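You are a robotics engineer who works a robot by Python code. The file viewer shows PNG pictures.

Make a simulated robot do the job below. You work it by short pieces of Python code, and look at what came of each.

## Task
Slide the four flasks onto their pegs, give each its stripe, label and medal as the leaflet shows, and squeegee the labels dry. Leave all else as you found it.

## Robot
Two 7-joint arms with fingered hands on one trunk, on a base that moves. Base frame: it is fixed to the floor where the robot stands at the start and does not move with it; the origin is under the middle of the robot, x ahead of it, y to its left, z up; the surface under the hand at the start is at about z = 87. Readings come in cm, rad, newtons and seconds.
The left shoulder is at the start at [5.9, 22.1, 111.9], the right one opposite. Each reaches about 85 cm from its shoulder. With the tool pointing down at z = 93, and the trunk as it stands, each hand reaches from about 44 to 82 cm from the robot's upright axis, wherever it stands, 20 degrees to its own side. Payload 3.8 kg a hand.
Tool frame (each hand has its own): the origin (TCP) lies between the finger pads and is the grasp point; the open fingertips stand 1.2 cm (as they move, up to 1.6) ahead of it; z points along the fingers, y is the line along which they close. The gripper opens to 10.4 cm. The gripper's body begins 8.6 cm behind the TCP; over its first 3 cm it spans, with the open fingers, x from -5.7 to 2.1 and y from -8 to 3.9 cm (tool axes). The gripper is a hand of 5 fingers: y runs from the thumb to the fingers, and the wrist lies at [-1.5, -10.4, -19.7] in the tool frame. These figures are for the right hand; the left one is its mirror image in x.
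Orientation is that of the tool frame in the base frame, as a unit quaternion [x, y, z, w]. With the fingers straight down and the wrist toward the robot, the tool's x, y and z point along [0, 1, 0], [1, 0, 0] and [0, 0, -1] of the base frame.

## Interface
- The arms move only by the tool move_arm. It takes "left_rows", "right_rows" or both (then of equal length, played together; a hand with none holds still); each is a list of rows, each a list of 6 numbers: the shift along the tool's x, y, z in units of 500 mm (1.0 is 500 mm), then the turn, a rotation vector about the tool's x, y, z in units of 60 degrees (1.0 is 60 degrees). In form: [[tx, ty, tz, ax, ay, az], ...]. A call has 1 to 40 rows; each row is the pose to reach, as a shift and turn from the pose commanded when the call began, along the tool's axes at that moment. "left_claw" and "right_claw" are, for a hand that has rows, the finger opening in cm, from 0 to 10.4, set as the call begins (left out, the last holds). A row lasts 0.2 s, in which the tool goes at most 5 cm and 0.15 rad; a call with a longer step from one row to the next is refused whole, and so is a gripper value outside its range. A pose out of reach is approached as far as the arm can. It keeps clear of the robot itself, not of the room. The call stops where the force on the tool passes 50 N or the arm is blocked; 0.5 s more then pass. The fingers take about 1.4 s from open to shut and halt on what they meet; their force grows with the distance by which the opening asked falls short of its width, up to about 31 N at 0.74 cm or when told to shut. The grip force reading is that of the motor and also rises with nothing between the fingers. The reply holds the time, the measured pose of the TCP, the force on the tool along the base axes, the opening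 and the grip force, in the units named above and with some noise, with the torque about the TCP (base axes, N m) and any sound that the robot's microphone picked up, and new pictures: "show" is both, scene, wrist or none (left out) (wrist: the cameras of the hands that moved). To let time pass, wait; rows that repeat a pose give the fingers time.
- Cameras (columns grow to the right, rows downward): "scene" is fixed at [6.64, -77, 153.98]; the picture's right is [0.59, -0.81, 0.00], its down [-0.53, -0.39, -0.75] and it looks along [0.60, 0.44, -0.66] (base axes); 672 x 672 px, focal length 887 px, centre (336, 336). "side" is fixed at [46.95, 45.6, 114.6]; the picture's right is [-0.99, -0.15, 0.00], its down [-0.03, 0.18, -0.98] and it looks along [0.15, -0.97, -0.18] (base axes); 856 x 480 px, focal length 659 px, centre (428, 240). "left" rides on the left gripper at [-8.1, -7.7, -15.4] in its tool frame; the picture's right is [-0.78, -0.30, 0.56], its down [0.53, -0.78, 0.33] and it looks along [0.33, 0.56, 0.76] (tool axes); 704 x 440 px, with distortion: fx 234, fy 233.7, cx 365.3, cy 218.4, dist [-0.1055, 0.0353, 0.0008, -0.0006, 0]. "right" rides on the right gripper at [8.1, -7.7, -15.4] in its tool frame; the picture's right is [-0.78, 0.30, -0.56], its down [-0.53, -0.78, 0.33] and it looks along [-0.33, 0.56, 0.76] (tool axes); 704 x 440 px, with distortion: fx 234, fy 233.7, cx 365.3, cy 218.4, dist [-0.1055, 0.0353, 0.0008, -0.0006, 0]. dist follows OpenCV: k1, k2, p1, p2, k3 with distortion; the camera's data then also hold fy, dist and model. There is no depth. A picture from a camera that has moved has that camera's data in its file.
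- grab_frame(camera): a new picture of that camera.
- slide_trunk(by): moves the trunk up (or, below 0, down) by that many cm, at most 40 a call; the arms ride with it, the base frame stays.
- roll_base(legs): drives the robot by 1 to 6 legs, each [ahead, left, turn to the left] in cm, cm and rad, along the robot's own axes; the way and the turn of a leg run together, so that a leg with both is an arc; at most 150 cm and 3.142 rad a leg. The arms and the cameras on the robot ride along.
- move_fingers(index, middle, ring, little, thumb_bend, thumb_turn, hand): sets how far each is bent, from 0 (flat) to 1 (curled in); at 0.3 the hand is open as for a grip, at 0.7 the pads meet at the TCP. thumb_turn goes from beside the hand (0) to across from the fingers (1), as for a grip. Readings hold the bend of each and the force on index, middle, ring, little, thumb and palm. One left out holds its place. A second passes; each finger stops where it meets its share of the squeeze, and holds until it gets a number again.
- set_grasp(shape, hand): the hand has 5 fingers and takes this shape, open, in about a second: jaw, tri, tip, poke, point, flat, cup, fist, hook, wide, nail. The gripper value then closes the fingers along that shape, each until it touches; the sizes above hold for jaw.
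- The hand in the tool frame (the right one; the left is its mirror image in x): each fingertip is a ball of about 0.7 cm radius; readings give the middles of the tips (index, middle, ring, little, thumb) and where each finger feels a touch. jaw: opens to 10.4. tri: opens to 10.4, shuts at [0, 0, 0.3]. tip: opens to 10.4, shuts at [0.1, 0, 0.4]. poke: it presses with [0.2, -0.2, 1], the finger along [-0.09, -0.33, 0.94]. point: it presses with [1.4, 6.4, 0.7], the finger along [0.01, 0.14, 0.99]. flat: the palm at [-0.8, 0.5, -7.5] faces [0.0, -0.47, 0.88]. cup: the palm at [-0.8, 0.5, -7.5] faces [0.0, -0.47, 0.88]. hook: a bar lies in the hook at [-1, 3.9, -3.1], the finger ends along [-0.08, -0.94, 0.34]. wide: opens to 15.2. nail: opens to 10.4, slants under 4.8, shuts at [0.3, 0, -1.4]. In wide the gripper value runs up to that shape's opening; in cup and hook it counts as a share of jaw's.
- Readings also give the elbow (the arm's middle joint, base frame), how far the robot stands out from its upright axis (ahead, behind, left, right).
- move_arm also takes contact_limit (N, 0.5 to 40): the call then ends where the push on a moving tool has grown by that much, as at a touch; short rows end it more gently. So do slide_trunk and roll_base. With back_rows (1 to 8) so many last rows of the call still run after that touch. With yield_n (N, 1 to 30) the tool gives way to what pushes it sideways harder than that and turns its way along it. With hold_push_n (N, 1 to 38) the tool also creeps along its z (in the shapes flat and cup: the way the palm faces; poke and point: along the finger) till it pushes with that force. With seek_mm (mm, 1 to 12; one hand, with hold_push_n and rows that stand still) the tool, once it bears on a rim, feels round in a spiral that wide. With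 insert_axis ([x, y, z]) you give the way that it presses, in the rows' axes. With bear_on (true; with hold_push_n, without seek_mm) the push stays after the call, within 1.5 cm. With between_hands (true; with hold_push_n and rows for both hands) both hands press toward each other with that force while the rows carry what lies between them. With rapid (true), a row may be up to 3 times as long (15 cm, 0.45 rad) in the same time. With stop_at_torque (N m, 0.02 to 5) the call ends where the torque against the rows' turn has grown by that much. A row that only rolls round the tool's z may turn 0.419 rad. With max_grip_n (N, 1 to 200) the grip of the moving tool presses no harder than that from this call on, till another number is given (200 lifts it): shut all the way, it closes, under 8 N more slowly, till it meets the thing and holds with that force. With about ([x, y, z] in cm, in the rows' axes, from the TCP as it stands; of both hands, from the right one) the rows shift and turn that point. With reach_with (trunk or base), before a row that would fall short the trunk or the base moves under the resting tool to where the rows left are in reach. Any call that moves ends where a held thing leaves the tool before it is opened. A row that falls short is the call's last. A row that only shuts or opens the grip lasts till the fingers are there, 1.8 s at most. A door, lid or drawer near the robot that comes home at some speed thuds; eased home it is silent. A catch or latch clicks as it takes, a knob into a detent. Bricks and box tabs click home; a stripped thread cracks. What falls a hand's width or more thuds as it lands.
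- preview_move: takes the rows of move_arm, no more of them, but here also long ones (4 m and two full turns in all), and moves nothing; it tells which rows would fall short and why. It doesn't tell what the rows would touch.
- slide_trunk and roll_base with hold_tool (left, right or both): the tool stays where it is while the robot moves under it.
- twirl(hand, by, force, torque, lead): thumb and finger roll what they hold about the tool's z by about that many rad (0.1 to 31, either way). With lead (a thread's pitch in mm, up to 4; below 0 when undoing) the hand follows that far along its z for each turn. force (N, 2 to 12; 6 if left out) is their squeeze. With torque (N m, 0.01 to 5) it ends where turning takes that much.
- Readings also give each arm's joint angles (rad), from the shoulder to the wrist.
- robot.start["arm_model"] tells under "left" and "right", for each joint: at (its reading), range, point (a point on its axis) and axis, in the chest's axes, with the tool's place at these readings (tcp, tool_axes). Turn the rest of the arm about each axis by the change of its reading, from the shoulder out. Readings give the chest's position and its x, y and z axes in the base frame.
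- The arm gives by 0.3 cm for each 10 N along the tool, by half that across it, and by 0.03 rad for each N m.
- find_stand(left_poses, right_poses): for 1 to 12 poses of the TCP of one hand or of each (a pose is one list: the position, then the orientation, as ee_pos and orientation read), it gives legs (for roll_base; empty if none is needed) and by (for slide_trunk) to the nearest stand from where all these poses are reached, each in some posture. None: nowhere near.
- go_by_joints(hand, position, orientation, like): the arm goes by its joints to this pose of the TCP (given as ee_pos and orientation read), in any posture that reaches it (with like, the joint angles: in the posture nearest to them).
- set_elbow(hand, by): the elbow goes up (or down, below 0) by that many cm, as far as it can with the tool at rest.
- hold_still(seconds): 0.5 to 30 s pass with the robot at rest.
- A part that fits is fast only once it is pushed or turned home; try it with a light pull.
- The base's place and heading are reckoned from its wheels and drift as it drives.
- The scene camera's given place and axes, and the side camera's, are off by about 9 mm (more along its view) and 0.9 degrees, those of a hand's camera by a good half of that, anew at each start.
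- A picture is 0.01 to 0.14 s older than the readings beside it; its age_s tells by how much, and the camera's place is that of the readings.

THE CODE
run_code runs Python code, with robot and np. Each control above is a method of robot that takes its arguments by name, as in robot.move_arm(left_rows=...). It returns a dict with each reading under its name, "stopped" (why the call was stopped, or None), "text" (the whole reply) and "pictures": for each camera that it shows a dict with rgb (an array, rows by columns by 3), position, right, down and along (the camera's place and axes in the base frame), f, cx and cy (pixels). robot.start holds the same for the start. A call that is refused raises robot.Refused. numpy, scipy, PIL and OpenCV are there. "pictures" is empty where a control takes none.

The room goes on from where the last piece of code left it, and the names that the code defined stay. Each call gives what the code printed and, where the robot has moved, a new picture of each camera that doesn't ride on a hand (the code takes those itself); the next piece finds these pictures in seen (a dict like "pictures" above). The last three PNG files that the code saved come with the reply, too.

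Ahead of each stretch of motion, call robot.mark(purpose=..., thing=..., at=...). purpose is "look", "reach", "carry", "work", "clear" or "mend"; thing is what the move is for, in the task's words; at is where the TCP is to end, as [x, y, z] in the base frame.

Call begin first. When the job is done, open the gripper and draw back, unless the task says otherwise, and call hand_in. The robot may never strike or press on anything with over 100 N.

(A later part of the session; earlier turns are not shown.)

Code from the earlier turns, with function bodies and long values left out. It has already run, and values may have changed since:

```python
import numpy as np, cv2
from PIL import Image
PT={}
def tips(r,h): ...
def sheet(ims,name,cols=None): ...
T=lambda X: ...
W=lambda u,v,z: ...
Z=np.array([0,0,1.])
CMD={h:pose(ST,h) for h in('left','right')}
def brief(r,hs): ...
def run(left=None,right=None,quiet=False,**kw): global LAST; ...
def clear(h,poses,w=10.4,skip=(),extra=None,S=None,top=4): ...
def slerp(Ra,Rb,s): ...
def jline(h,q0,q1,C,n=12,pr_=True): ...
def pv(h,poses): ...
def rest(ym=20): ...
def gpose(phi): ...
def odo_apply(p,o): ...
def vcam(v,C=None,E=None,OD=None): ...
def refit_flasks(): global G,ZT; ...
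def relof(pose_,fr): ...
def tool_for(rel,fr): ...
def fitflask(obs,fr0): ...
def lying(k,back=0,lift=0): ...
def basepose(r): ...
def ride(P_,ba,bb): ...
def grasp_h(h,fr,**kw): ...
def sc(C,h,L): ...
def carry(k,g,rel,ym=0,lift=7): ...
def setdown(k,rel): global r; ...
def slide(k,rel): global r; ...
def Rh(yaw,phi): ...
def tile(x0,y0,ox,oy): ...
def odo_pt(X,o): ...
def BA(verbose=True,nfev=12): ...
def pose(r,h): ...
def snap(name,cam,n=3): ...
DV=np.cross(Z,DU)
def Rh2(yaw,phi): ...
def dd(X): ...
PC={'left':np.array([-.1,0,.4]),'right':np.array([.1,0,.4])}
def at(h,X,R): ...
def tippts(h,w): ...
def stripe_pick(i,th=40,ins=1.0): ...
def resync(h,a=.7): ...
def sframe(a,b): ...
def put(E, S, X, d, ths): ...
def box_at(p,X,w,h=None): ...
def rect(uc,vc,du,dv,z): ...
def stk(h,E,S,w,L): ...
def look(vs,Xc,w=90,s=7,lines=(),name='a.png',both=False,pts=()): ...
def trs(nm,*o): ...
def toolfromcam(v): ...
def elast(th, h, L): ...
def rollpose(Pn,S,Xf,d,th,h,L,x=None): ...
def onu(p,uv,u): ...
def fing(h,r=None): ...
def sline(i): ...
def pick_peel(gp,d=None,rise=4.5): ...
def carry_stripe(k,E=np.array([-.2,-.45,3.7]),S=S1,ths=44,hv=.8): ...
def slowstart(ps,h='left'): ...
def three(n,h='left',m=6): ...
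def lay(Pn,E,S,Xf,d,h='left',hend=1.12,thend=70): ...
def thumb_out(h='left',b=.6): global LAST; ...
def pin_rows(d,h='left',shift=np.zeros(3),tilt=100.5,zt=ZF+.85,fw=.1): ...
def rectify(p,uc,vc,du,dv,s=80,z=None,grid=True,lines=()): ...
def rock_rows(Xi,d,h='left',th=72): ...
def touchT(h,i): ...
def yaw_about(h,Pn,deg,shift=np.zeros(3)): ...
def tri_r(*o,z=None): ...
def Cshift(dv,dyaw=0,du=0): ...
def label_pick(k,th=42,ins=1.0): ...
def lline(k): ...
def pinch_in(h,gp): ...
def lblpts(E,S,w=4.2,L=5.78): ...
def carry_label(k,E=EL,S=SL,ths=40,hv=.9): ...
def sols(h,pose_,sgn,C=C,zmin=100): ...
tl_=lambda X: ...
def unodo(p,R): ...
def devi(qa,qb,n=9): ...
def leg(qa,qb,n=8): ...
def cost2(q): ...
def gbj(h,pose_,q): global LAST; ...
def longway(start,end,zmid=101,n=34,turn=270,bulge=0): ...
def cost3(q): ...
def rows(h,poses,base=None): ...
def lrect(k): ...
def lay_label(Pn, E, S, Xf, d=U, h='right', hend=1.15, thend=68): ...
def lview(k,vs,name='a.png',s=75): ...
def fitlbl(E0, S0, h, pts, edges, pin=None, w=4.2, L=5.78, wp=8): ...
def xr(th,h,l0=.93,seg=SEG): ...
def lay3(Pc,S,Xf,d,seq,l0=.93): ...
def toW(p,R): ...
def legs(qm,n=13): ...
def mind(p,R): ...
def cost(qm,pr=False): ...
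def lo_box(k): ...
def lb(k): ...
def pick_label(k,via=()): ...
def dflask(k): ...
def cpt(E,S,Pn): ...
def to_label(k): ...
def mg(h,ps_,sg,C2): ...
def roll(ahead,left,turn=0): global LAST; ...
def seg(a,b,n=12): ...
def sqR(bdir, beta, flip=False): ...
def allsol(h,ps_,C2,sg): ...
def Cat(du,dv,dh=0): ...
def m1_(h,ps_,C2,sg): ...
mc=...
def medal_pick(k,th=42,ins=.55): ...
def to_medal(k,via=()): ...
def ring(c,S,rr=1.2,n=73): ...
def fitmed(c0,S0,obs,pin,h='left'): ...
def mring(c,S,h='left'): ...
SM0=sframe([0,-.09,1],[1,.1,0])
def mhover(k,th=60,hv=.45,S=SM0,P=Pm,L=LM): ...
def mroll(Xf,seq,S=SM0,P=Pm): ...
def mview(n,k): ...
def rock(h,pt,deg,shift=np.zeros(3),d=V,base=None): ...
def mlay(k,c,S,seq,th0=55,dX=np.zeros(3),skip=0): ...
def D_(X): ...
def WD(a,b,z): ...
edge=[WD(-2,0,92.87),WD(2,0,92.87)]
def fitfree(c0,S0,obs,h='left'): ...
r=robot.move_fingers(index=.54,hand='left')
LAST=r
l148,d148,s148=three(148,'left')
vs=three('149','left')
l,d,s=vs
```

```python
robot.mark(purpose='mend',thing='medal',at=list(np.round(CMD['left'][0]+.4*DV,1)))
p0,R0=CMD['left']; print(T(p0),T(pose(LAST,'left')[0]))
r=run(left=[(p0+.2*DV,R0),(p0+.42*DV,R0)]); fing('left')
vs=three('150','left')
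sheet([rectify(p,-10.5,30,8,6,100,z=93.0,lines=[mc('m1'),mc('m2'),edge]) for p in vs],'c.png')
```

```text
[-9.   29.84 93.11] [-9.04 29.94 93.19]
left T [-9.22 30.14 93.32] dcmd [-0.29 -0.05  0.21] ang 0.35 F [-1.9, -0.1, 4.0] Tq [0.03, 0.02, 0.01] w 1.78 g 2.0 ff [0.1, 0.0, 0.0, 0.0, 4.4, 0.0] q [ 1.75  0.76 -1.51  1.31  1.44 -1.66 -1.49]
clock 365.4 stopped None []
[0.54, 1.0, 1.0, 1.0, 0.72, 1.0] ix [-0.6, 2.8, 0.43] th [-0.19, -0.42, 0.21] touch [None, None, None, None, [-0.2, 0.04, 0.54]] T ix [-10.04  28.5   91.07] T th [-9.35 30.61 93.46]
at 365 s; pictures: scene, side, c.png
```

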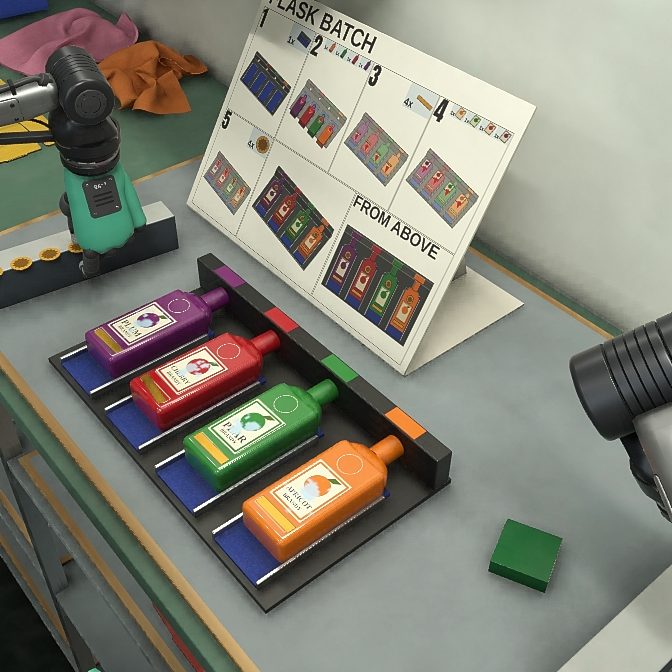

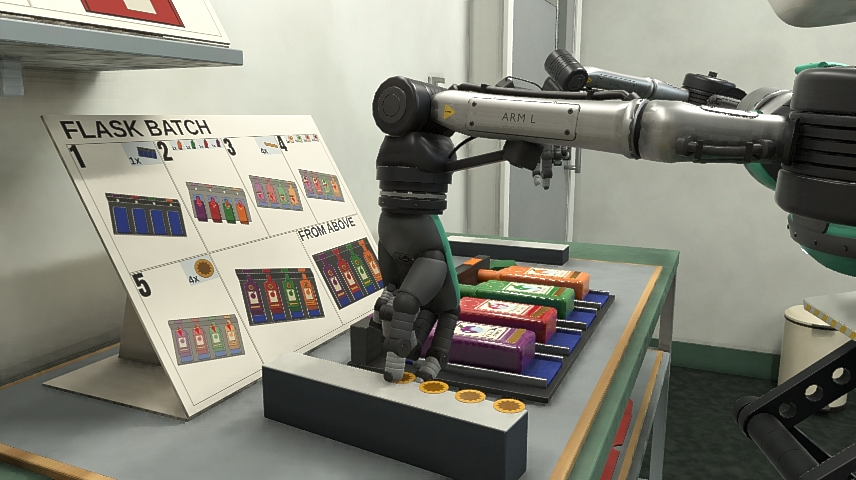

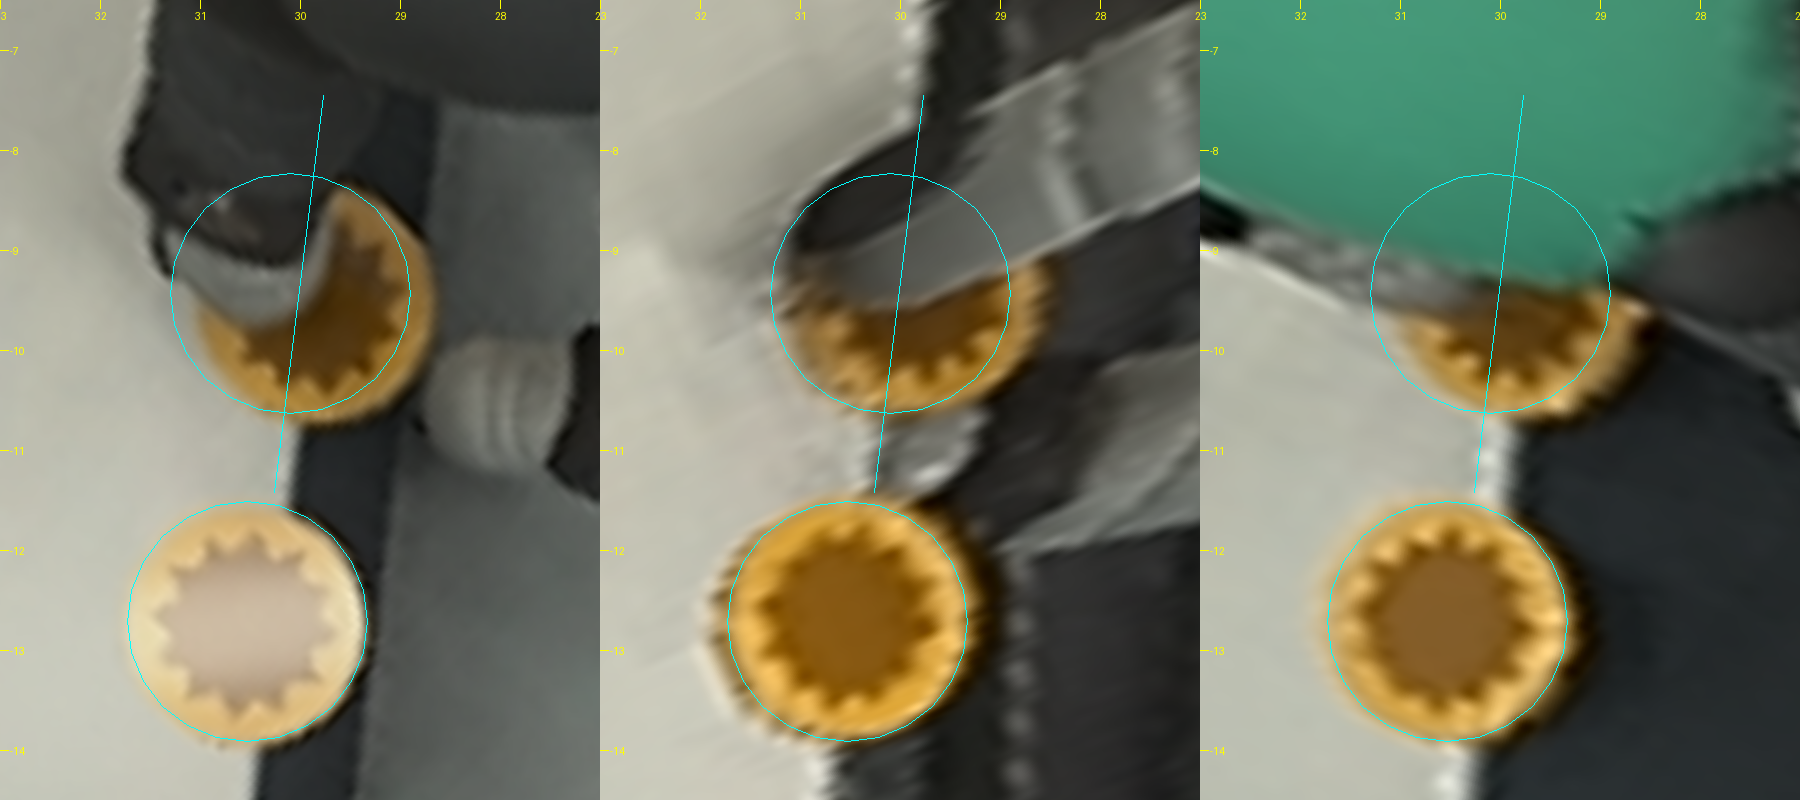

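```python
robot.mark(purpose='mend',thing='medal',at=list(np.round(CMD['left'][0],1)))
r=robot.move_fingers(index=.60,hand='left'); LAST=r; fing('left'); print(D_(tips(r,'left')[0]),D_(tips(r,'left')[4]),r['left_finger forces'])
for th in (30,35,42):
    gp=medal_pick('m1',th,.25); print(th,end=' '); clear('left',[gp],w=3)
    print(pv('left',[gp])[:200])
```

```text
[0.6, 1.0, 1.0, 1.0, 0.7, 1.0] ix [-0.57, 2.01, 0.34] th [0.03, -0.87, 0.27] touch [None, None, None, None, [0.03, -0.35, 0.81]] T ix [-9.72 29.01 91.48] T th [-8.87 30.95 93.52]
[-0.15 -1.03 91.48] [ 0.45  1.   93.52] [0.0, 0.0, 0.0, 0.0, 2.1, 0.0]
30 clear left 1 rows [(1.08, 'disp', 0, (1.1, 2.2, 0.4)), (2.36, 'table', 0, (1.1, 2.2, 0.4)), (2.45, 'fp', 0, (4.3, 2.6, -9.0)), (2.84, 'tray', 0, (4.3, 3.8, -7.1))]
every row is in reach
35 clear left 1 rows [(1.22, 'disp', 0, (-0.0, -2.2, 0.2)), (2.47, 'table', 0, (1.1, 2.2, 0.4)), (2.91, 'fp', 0, (4.3, 3.8, -7.1)), (3.3, 'tray', 0, (2.8, 3.8, -5.2))]
every row is in reach
42 clear left 1 rows [(1.07, 'disp', 0, (-0.0, -2.2, 0.2)), (2.64, 'table', 0, (1.1, 2.2, 0.4)), (3.61, 'fp', 0, (4.3, 3.8, -7.1)), (4.0, 'tray', 0, (2.8, 3.8, -5.2))]
every row is in reach
at 367 s; pictures: scene, side
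```

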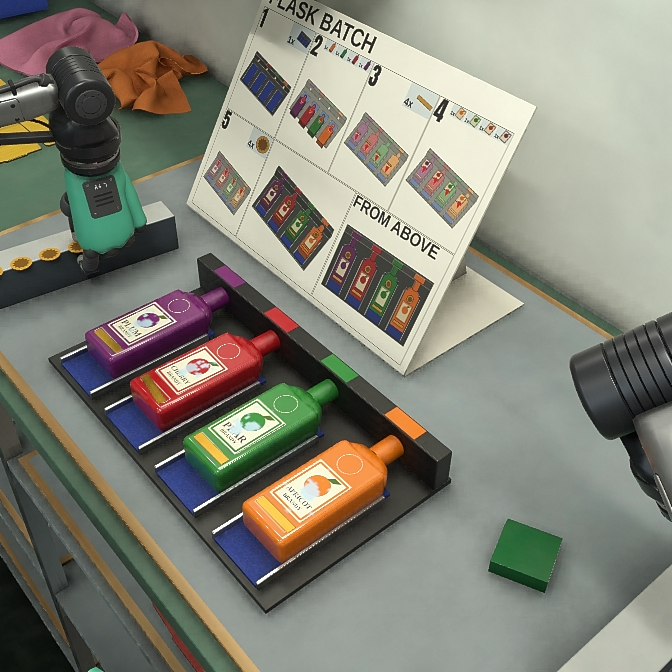

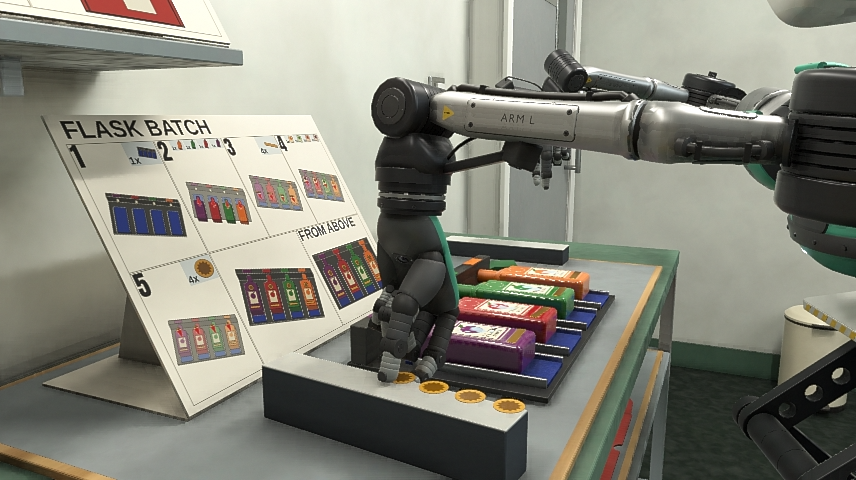

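```python
vs=three('151','left')
cv=look(list(vs),PT['m1'],w=60,s=10)
sheet([rectify(p,-10.5,30,8,6,100,z=93.0,lines=[mc('m1'),mc('m2'),edge]) for p in vs],'c.png')
```

```text
at 367 s; pictures: a.png, c.png
```

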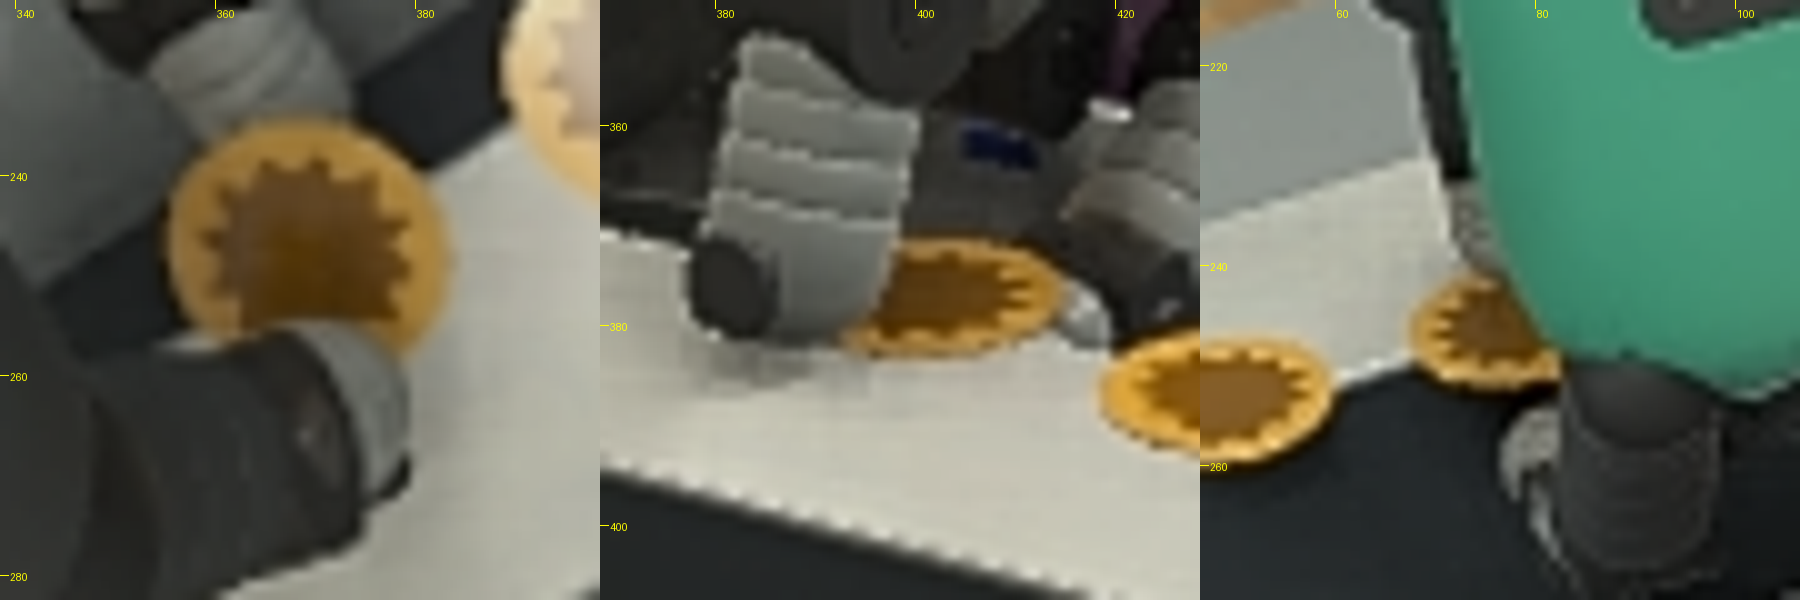

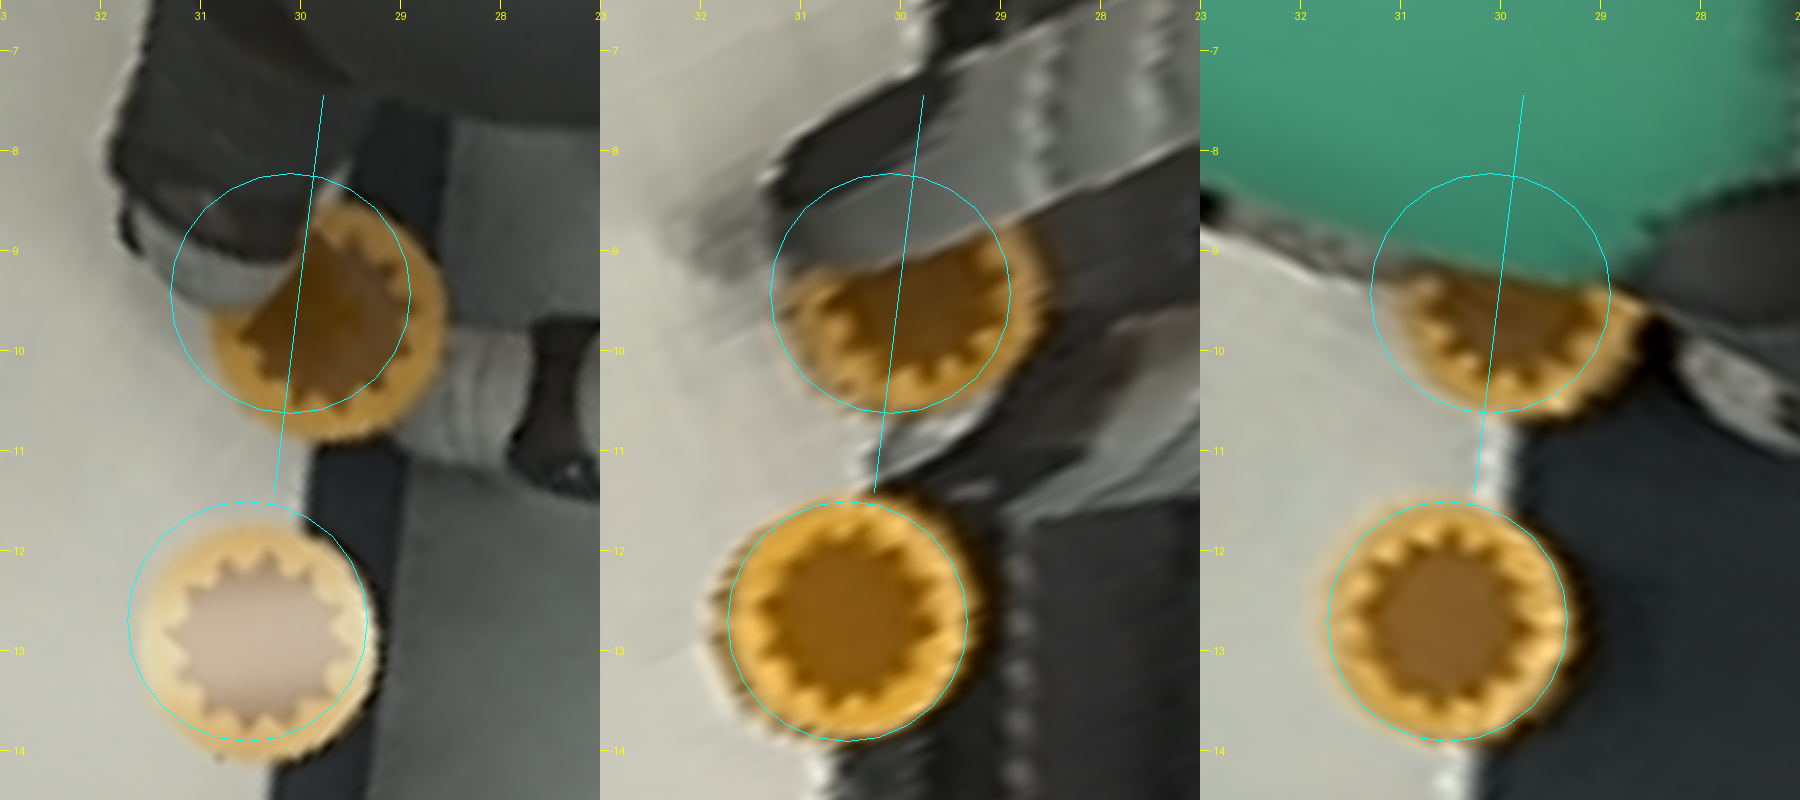

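```python
PT['m1']=W(-9.47,29.80,93.0)
gp=medal_pick('m1',36,.25); resync('left'); p0,R0=CMD['left']
robot.mark(purpose='reach',thing='medal',at=list(np.round(gp[0],1)))
ps=[(p0+.2*Z,R0),((p0+gp[0])/2+.2*Z,slerp(R0,gp[1],.5)),(gp[0]+.03*Z,slerp(R0,gp[1],.92)),gp]
r=run(left=ps,left_claw=1.6); fing('left'); print(r['left_shape'],D_(tips(r,'left')[0]),D_(tips(r,'left')[4]),D_(PT['m1']))
vs=three('152','left')
cv=look(list(vs),PT['m1'],w=60,s=10,lines=[mc('m1')])
sheet([rectify(p,-10.5,30,8,6,100,z=93.0,lines=[mc('m1'),mc('m2'),edge]) for p in vs],'c.png')
```

```text
left T [-9.58 28.64 93.28] dcmd [0.01 0.02 0.07] ang 0.16 F [-0.2, 0.2, -0.4] Tq [-0.04, 0.0, -0.01] w 1.45 g 0.0 ff [0.0, 0.1, 0.0, 0.0, 0.0, 0.2] q [ 1.78  0.77 -1.59  1.48  1.31 -1.65 -1.33]
clock 368.1 stopped None []
[0.63, 0.93, 0.95, 0.96, 0.65, 1.0] ix [0.01, 1.49, 0.42] th [-0.04, -1.63, 0.31] touch None T ix [-9.63 28.11 91.83] T th [-9.47 29.84 94.42]
tip [ 0.05 -1.91 91.83] [-0.   -0.17 94.42] [ 0.   -0.21 93.  ]
at 368 s; pictures: scene, side, a.png, c.png
```

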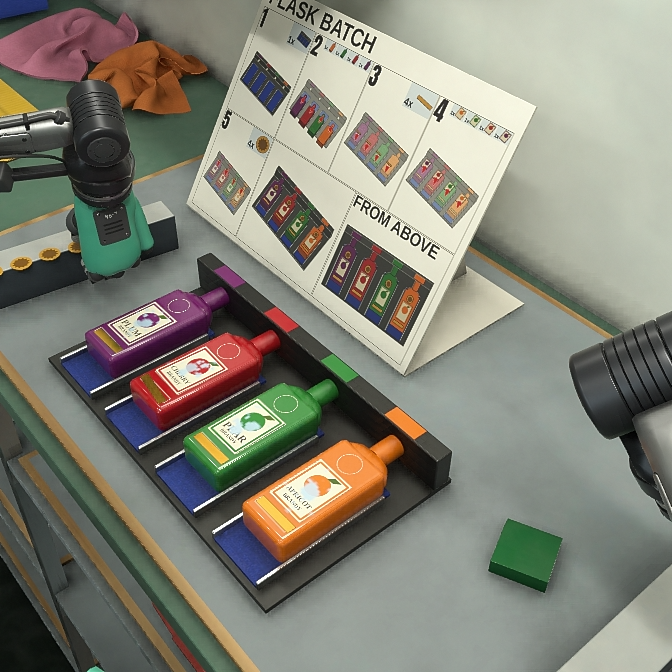

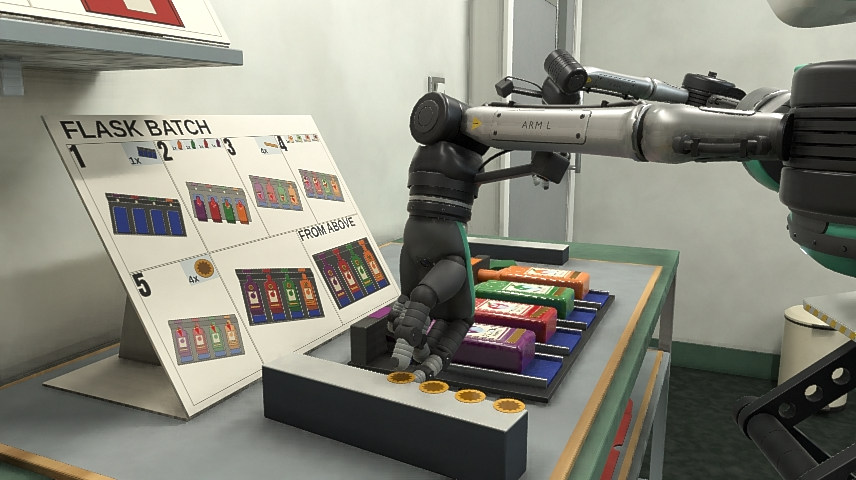

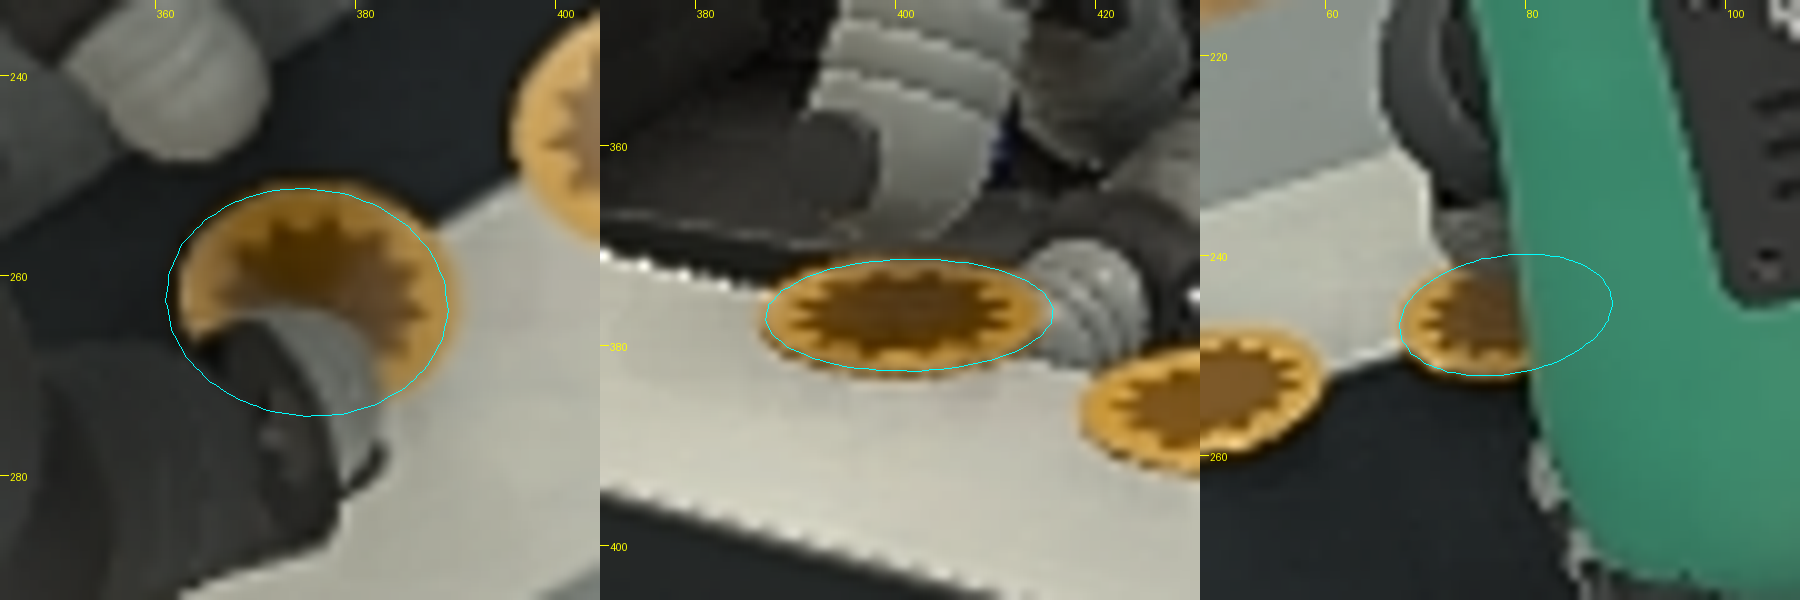

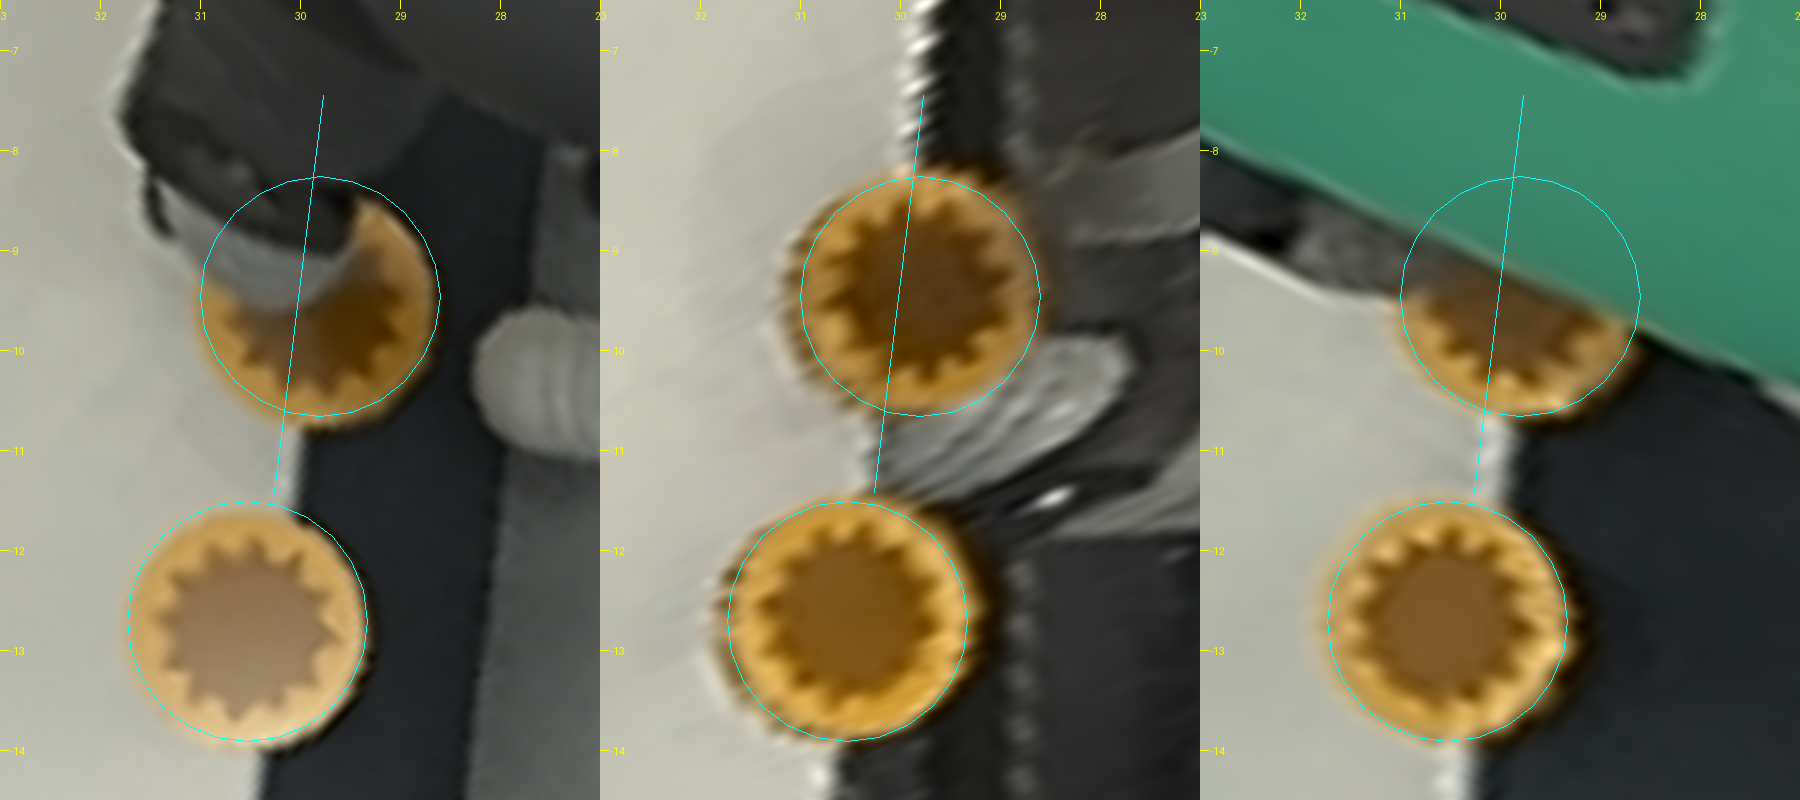

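```python
robot.mark(purpose='reach',thing='medal',at=list(np.round(gp[0],1)))
r=run(left=[gp],left_claw=0,max_grip_n=6); fing('left'); print(D_(tips(r,'left')[0]),D_(tips(r,'left')[4]))
vs=three('153','left')
cv=look(list(vs),PT['m1'],w=60,s=10,lines=[mc('m1')],both=True)
```

```text
left T [-9.54 28.66 93.32] dcmd [0.05 0.03 0.11] ang 0.34 F [-0.9, -0.6, 2.4] Tq [0.02, -0.03, -0.01] w 0.0 g 6.4 ff [5.6, 0.0, 0.0, 0.0, 7.3, 0.0] q [ 1.78  0.77 -1.59  1.48  1.31 -1.65 -1.33]
clock 370.1 stopped None []
[0.69, 0.99, 1.0, 1.0, 0.7, 1.0] ix [-0.14, 0.54, 0.35] th [0.01, -0.64, 0.35] touch [[-0.24, 0.21, 0.18], None, None, None, [0.01, -0.13, 0.55]] T ix [-9.68 28.65 92.68] T th [-9.45 29.31 93.64]
[-0.07 -1.38 92.68] [ 0.08 -0.69 93.64]
at 370 s; pictures: scene, side, a.png
```

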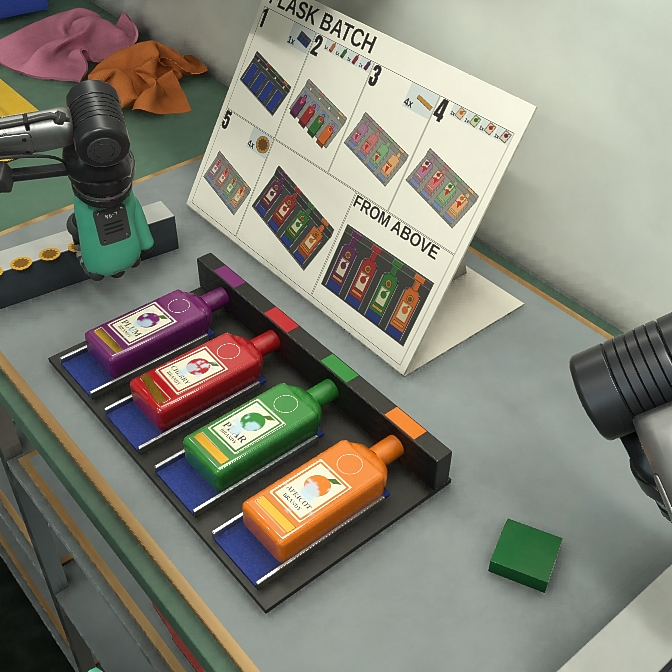

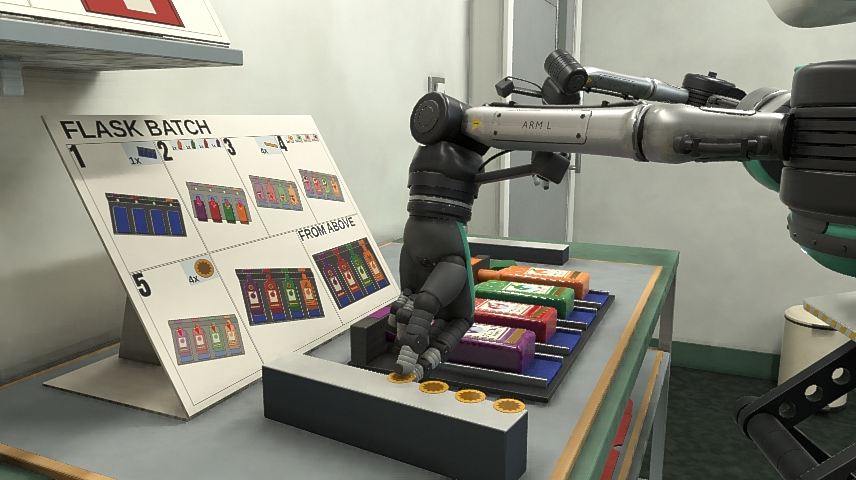

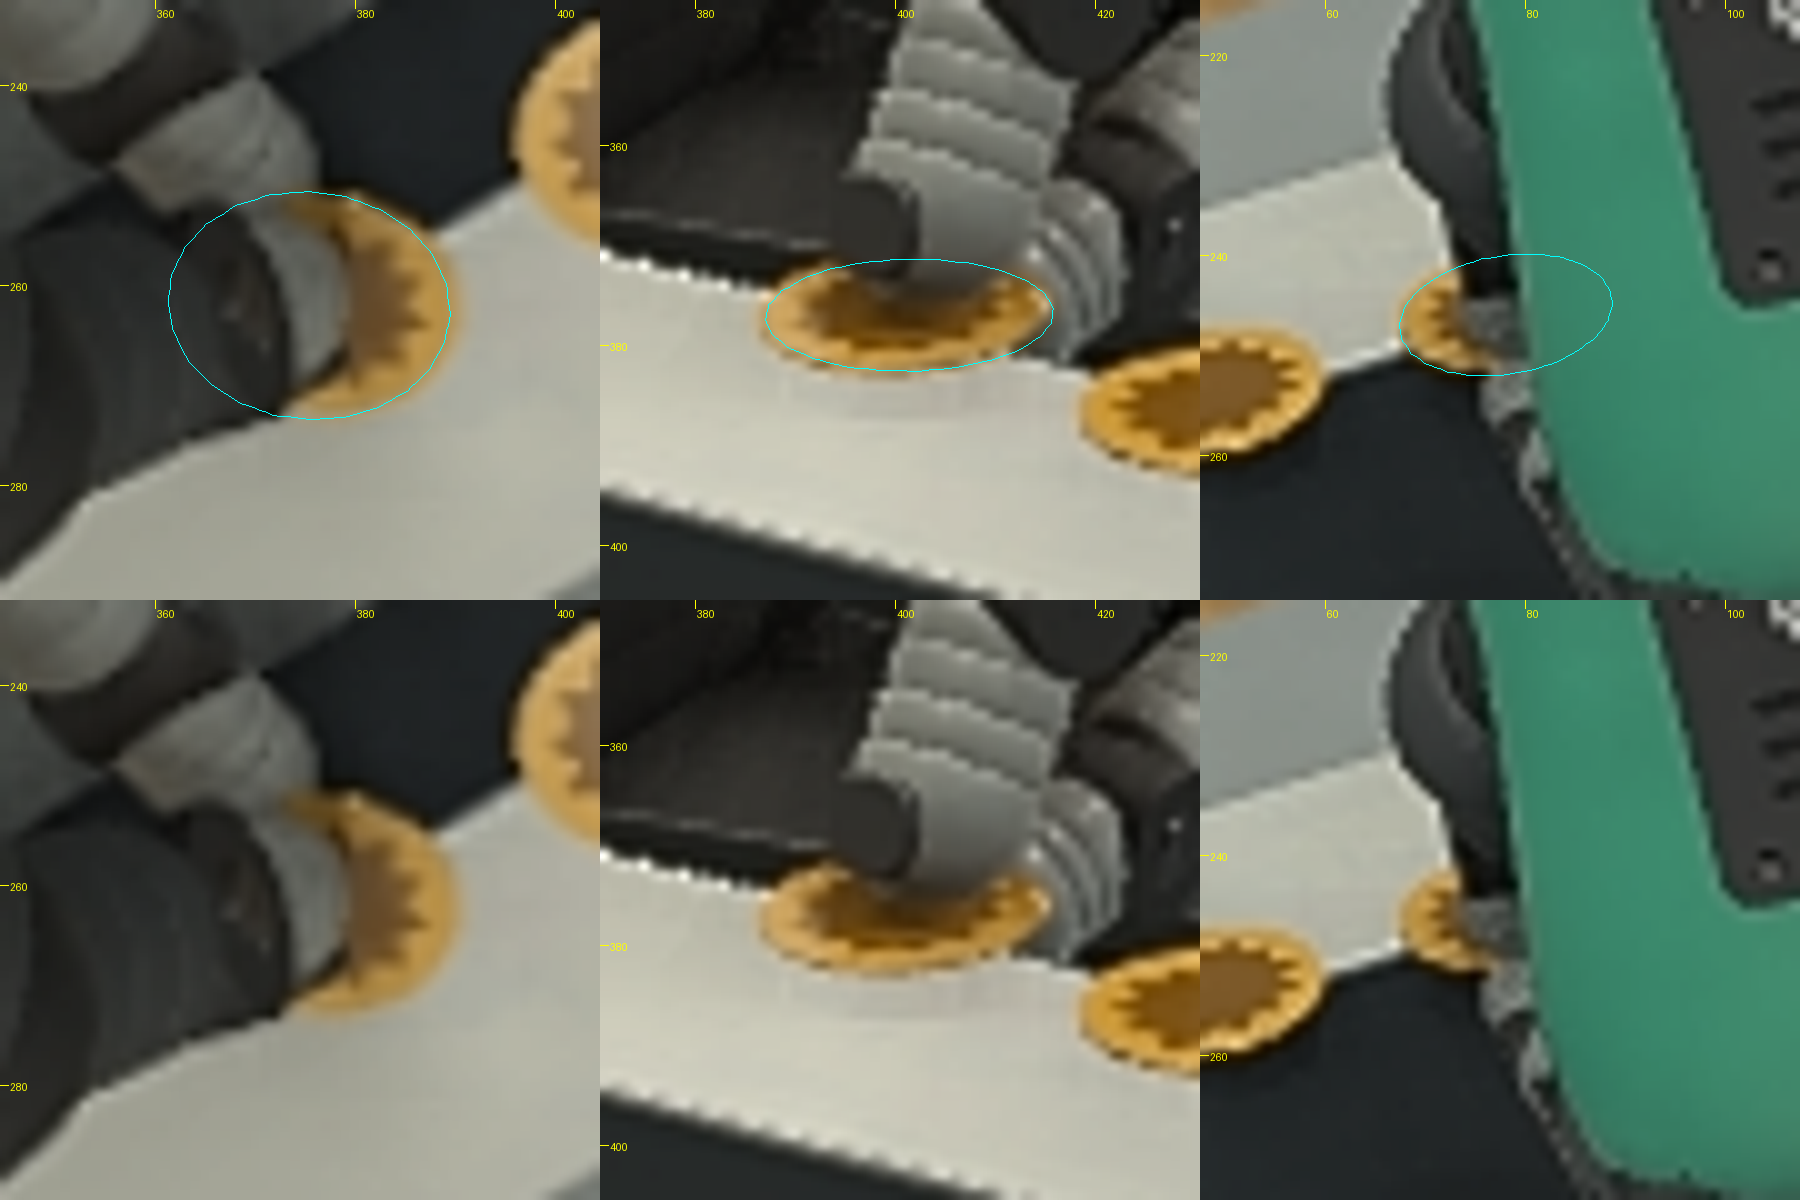

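```python
p0,R0=CMD['left']
robot.mark(purpose='carry',thing='medal',at=list(np.round(p0+2.4*Z,1)))
r=run(left=[(p0+h*Z+b*DV,R0) for h,b in ((.3,.03),(.7,.12),(1.3,.25),(2.0,.25),(2.4,.1))]); fing('left')
vs=three('154','left')
p,R=pose(LAST,'left')
cv=look(list(vs),p+R@np.array([0,0,1.0]),w=60,s=10,both=True,lines=[mring(np.array([-.08,-.07,.35])+.95*SM0[:,2],SM0)])
```

```text
left T [-9.54 28.81 95.48] dcmd [ 0.05  0.07 -0.13] ang 0.15 F [-0.1, -0.3, -0.2] Tq [0.01, 0.01, 0.03] w 0.0 g 6.3 ff [4.8, 0.0, 0.1, 0.0, 4.9, 0.0] q [ 1.81  0.77 -1.57  1.47  1.32 -1.7  -1.34]
clock 371.5 stopped None []
[0.7, 1.0, 1.0, 1.0, 0.7, 1.0] ix [-0.17, 0.49, 0.39] th [0.01, -0.64, 0.35] touch [[-0.14, 0.12, 0.37], None, None, None, [-0.13, -0.08, 0.41]] T ix [-9.7  28.86 94.85] T th [-9.45 29.46 95.79]
at 371 s; pictures: scene, side, a.png
```

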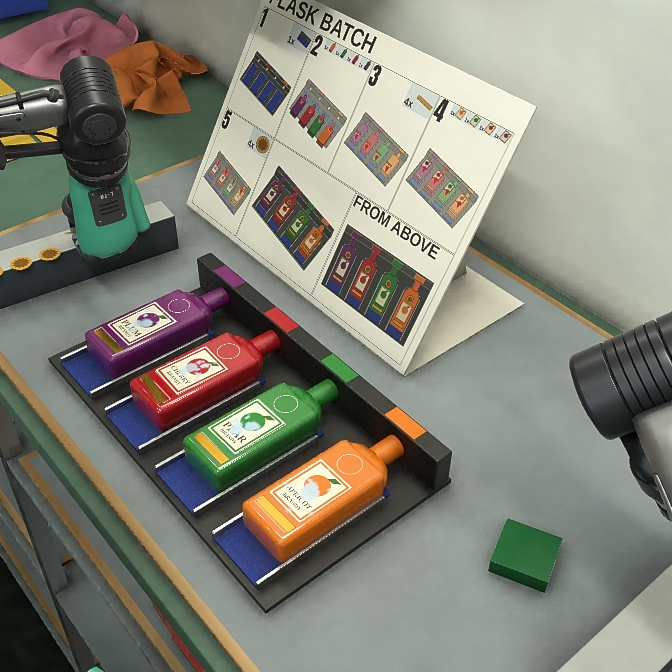

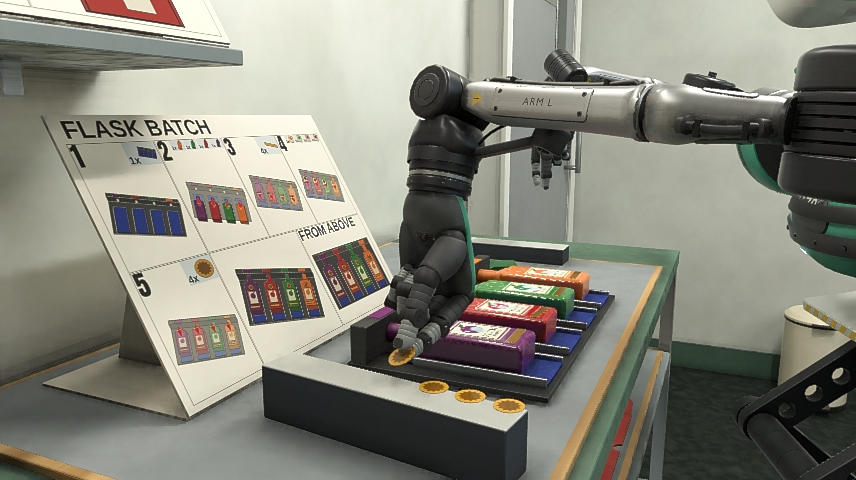

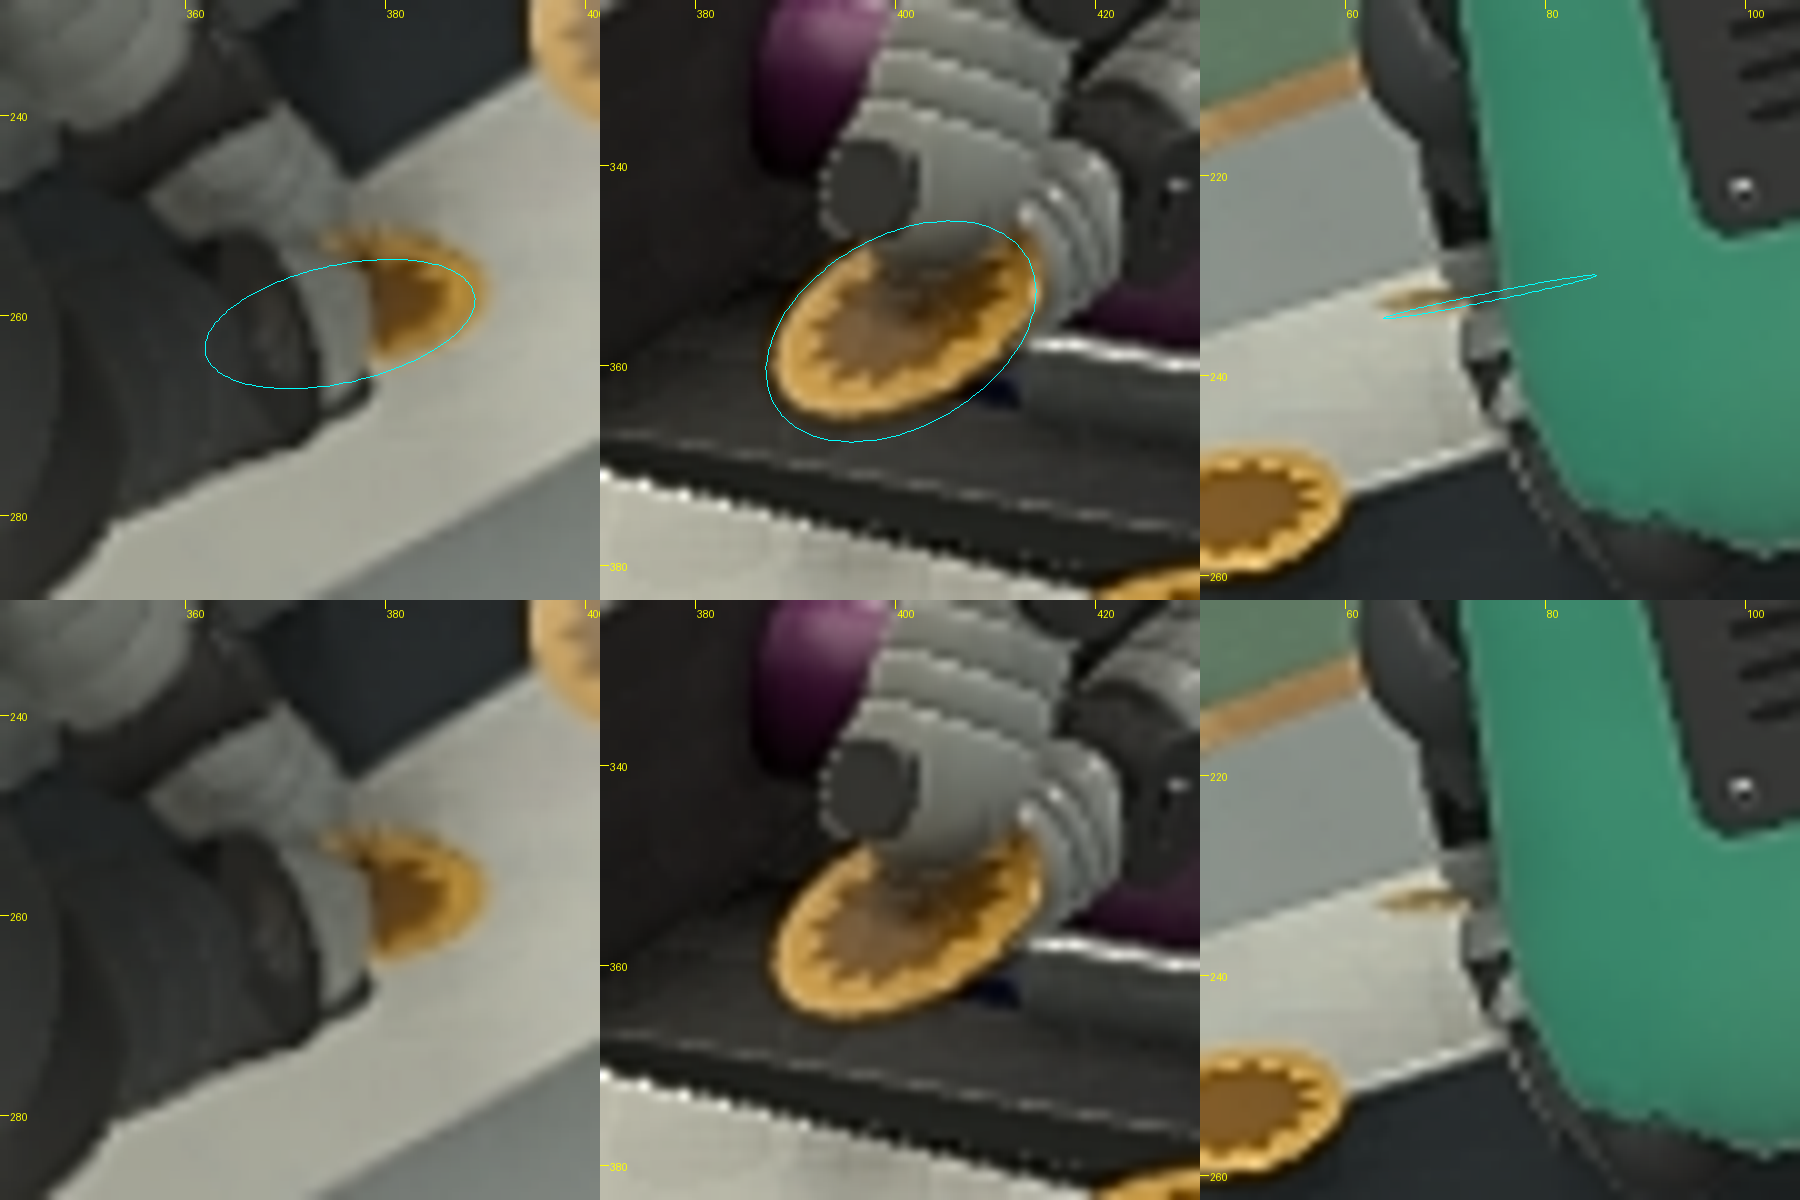

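```python
l,d,s=vs
obs=[(l,[cv[0](*x) for x in [(335,840),(380,829),(430,835),(470,857),(486,890),(470,925),(420,954),(380,962)]]),
     (d,[cv[1](*x) for x in [(860,849),(800,887),(774,950),(792,993),(850,1016),(920,1003),(1000,958),(1038,890),(1030,840)]]),
     (s,[cv[2](*x) for x in [(1382,902)]])]
pin=np.array([-.1,-.05,.38])
c1,S1=fitmed(pin+.95*SM0[:,2],SM0,obs,pin)
c1l,S1l=fitmed(pin+.95*SM0[:,2],SM0,obs[:1],pin)
cv=look(list(vs),p+R@np.array([0,0,1.0]),w=60,s=10,lines=[mring(c1,S1)])
```

```text
res [ 0.1  1.   1.3  1.3  1.2  0.4  0.8  1.7  0.1  0.8  0.6  0.2  0.1  0.8  1.2  1.8  0.4  1.1 -0.5 -0.  -0.  -0.1  0.1 -0. ]
c [-0.16 -0.14  1.14] b [1.   0.08 0.01] a [ 0.01 -0.2   0.98] pinch->centre 0.76 side 0.07 T [-9.57 29.83 94.93]
res [ 0.4  0.3  0.2  0.2  0.1  0.3  0.1  0.3 -0.  -0.1 -0.  -0.1  0.1  0. ]
c [-0.38 -0.18  0.98] b [0.99 0.12 0.01] a [ 0.01 -0.16  0.99] pinch->centre 0.61 side 0.28 T [-9.8  29.74 95.05]
at 371 s; pictures: a.png
```

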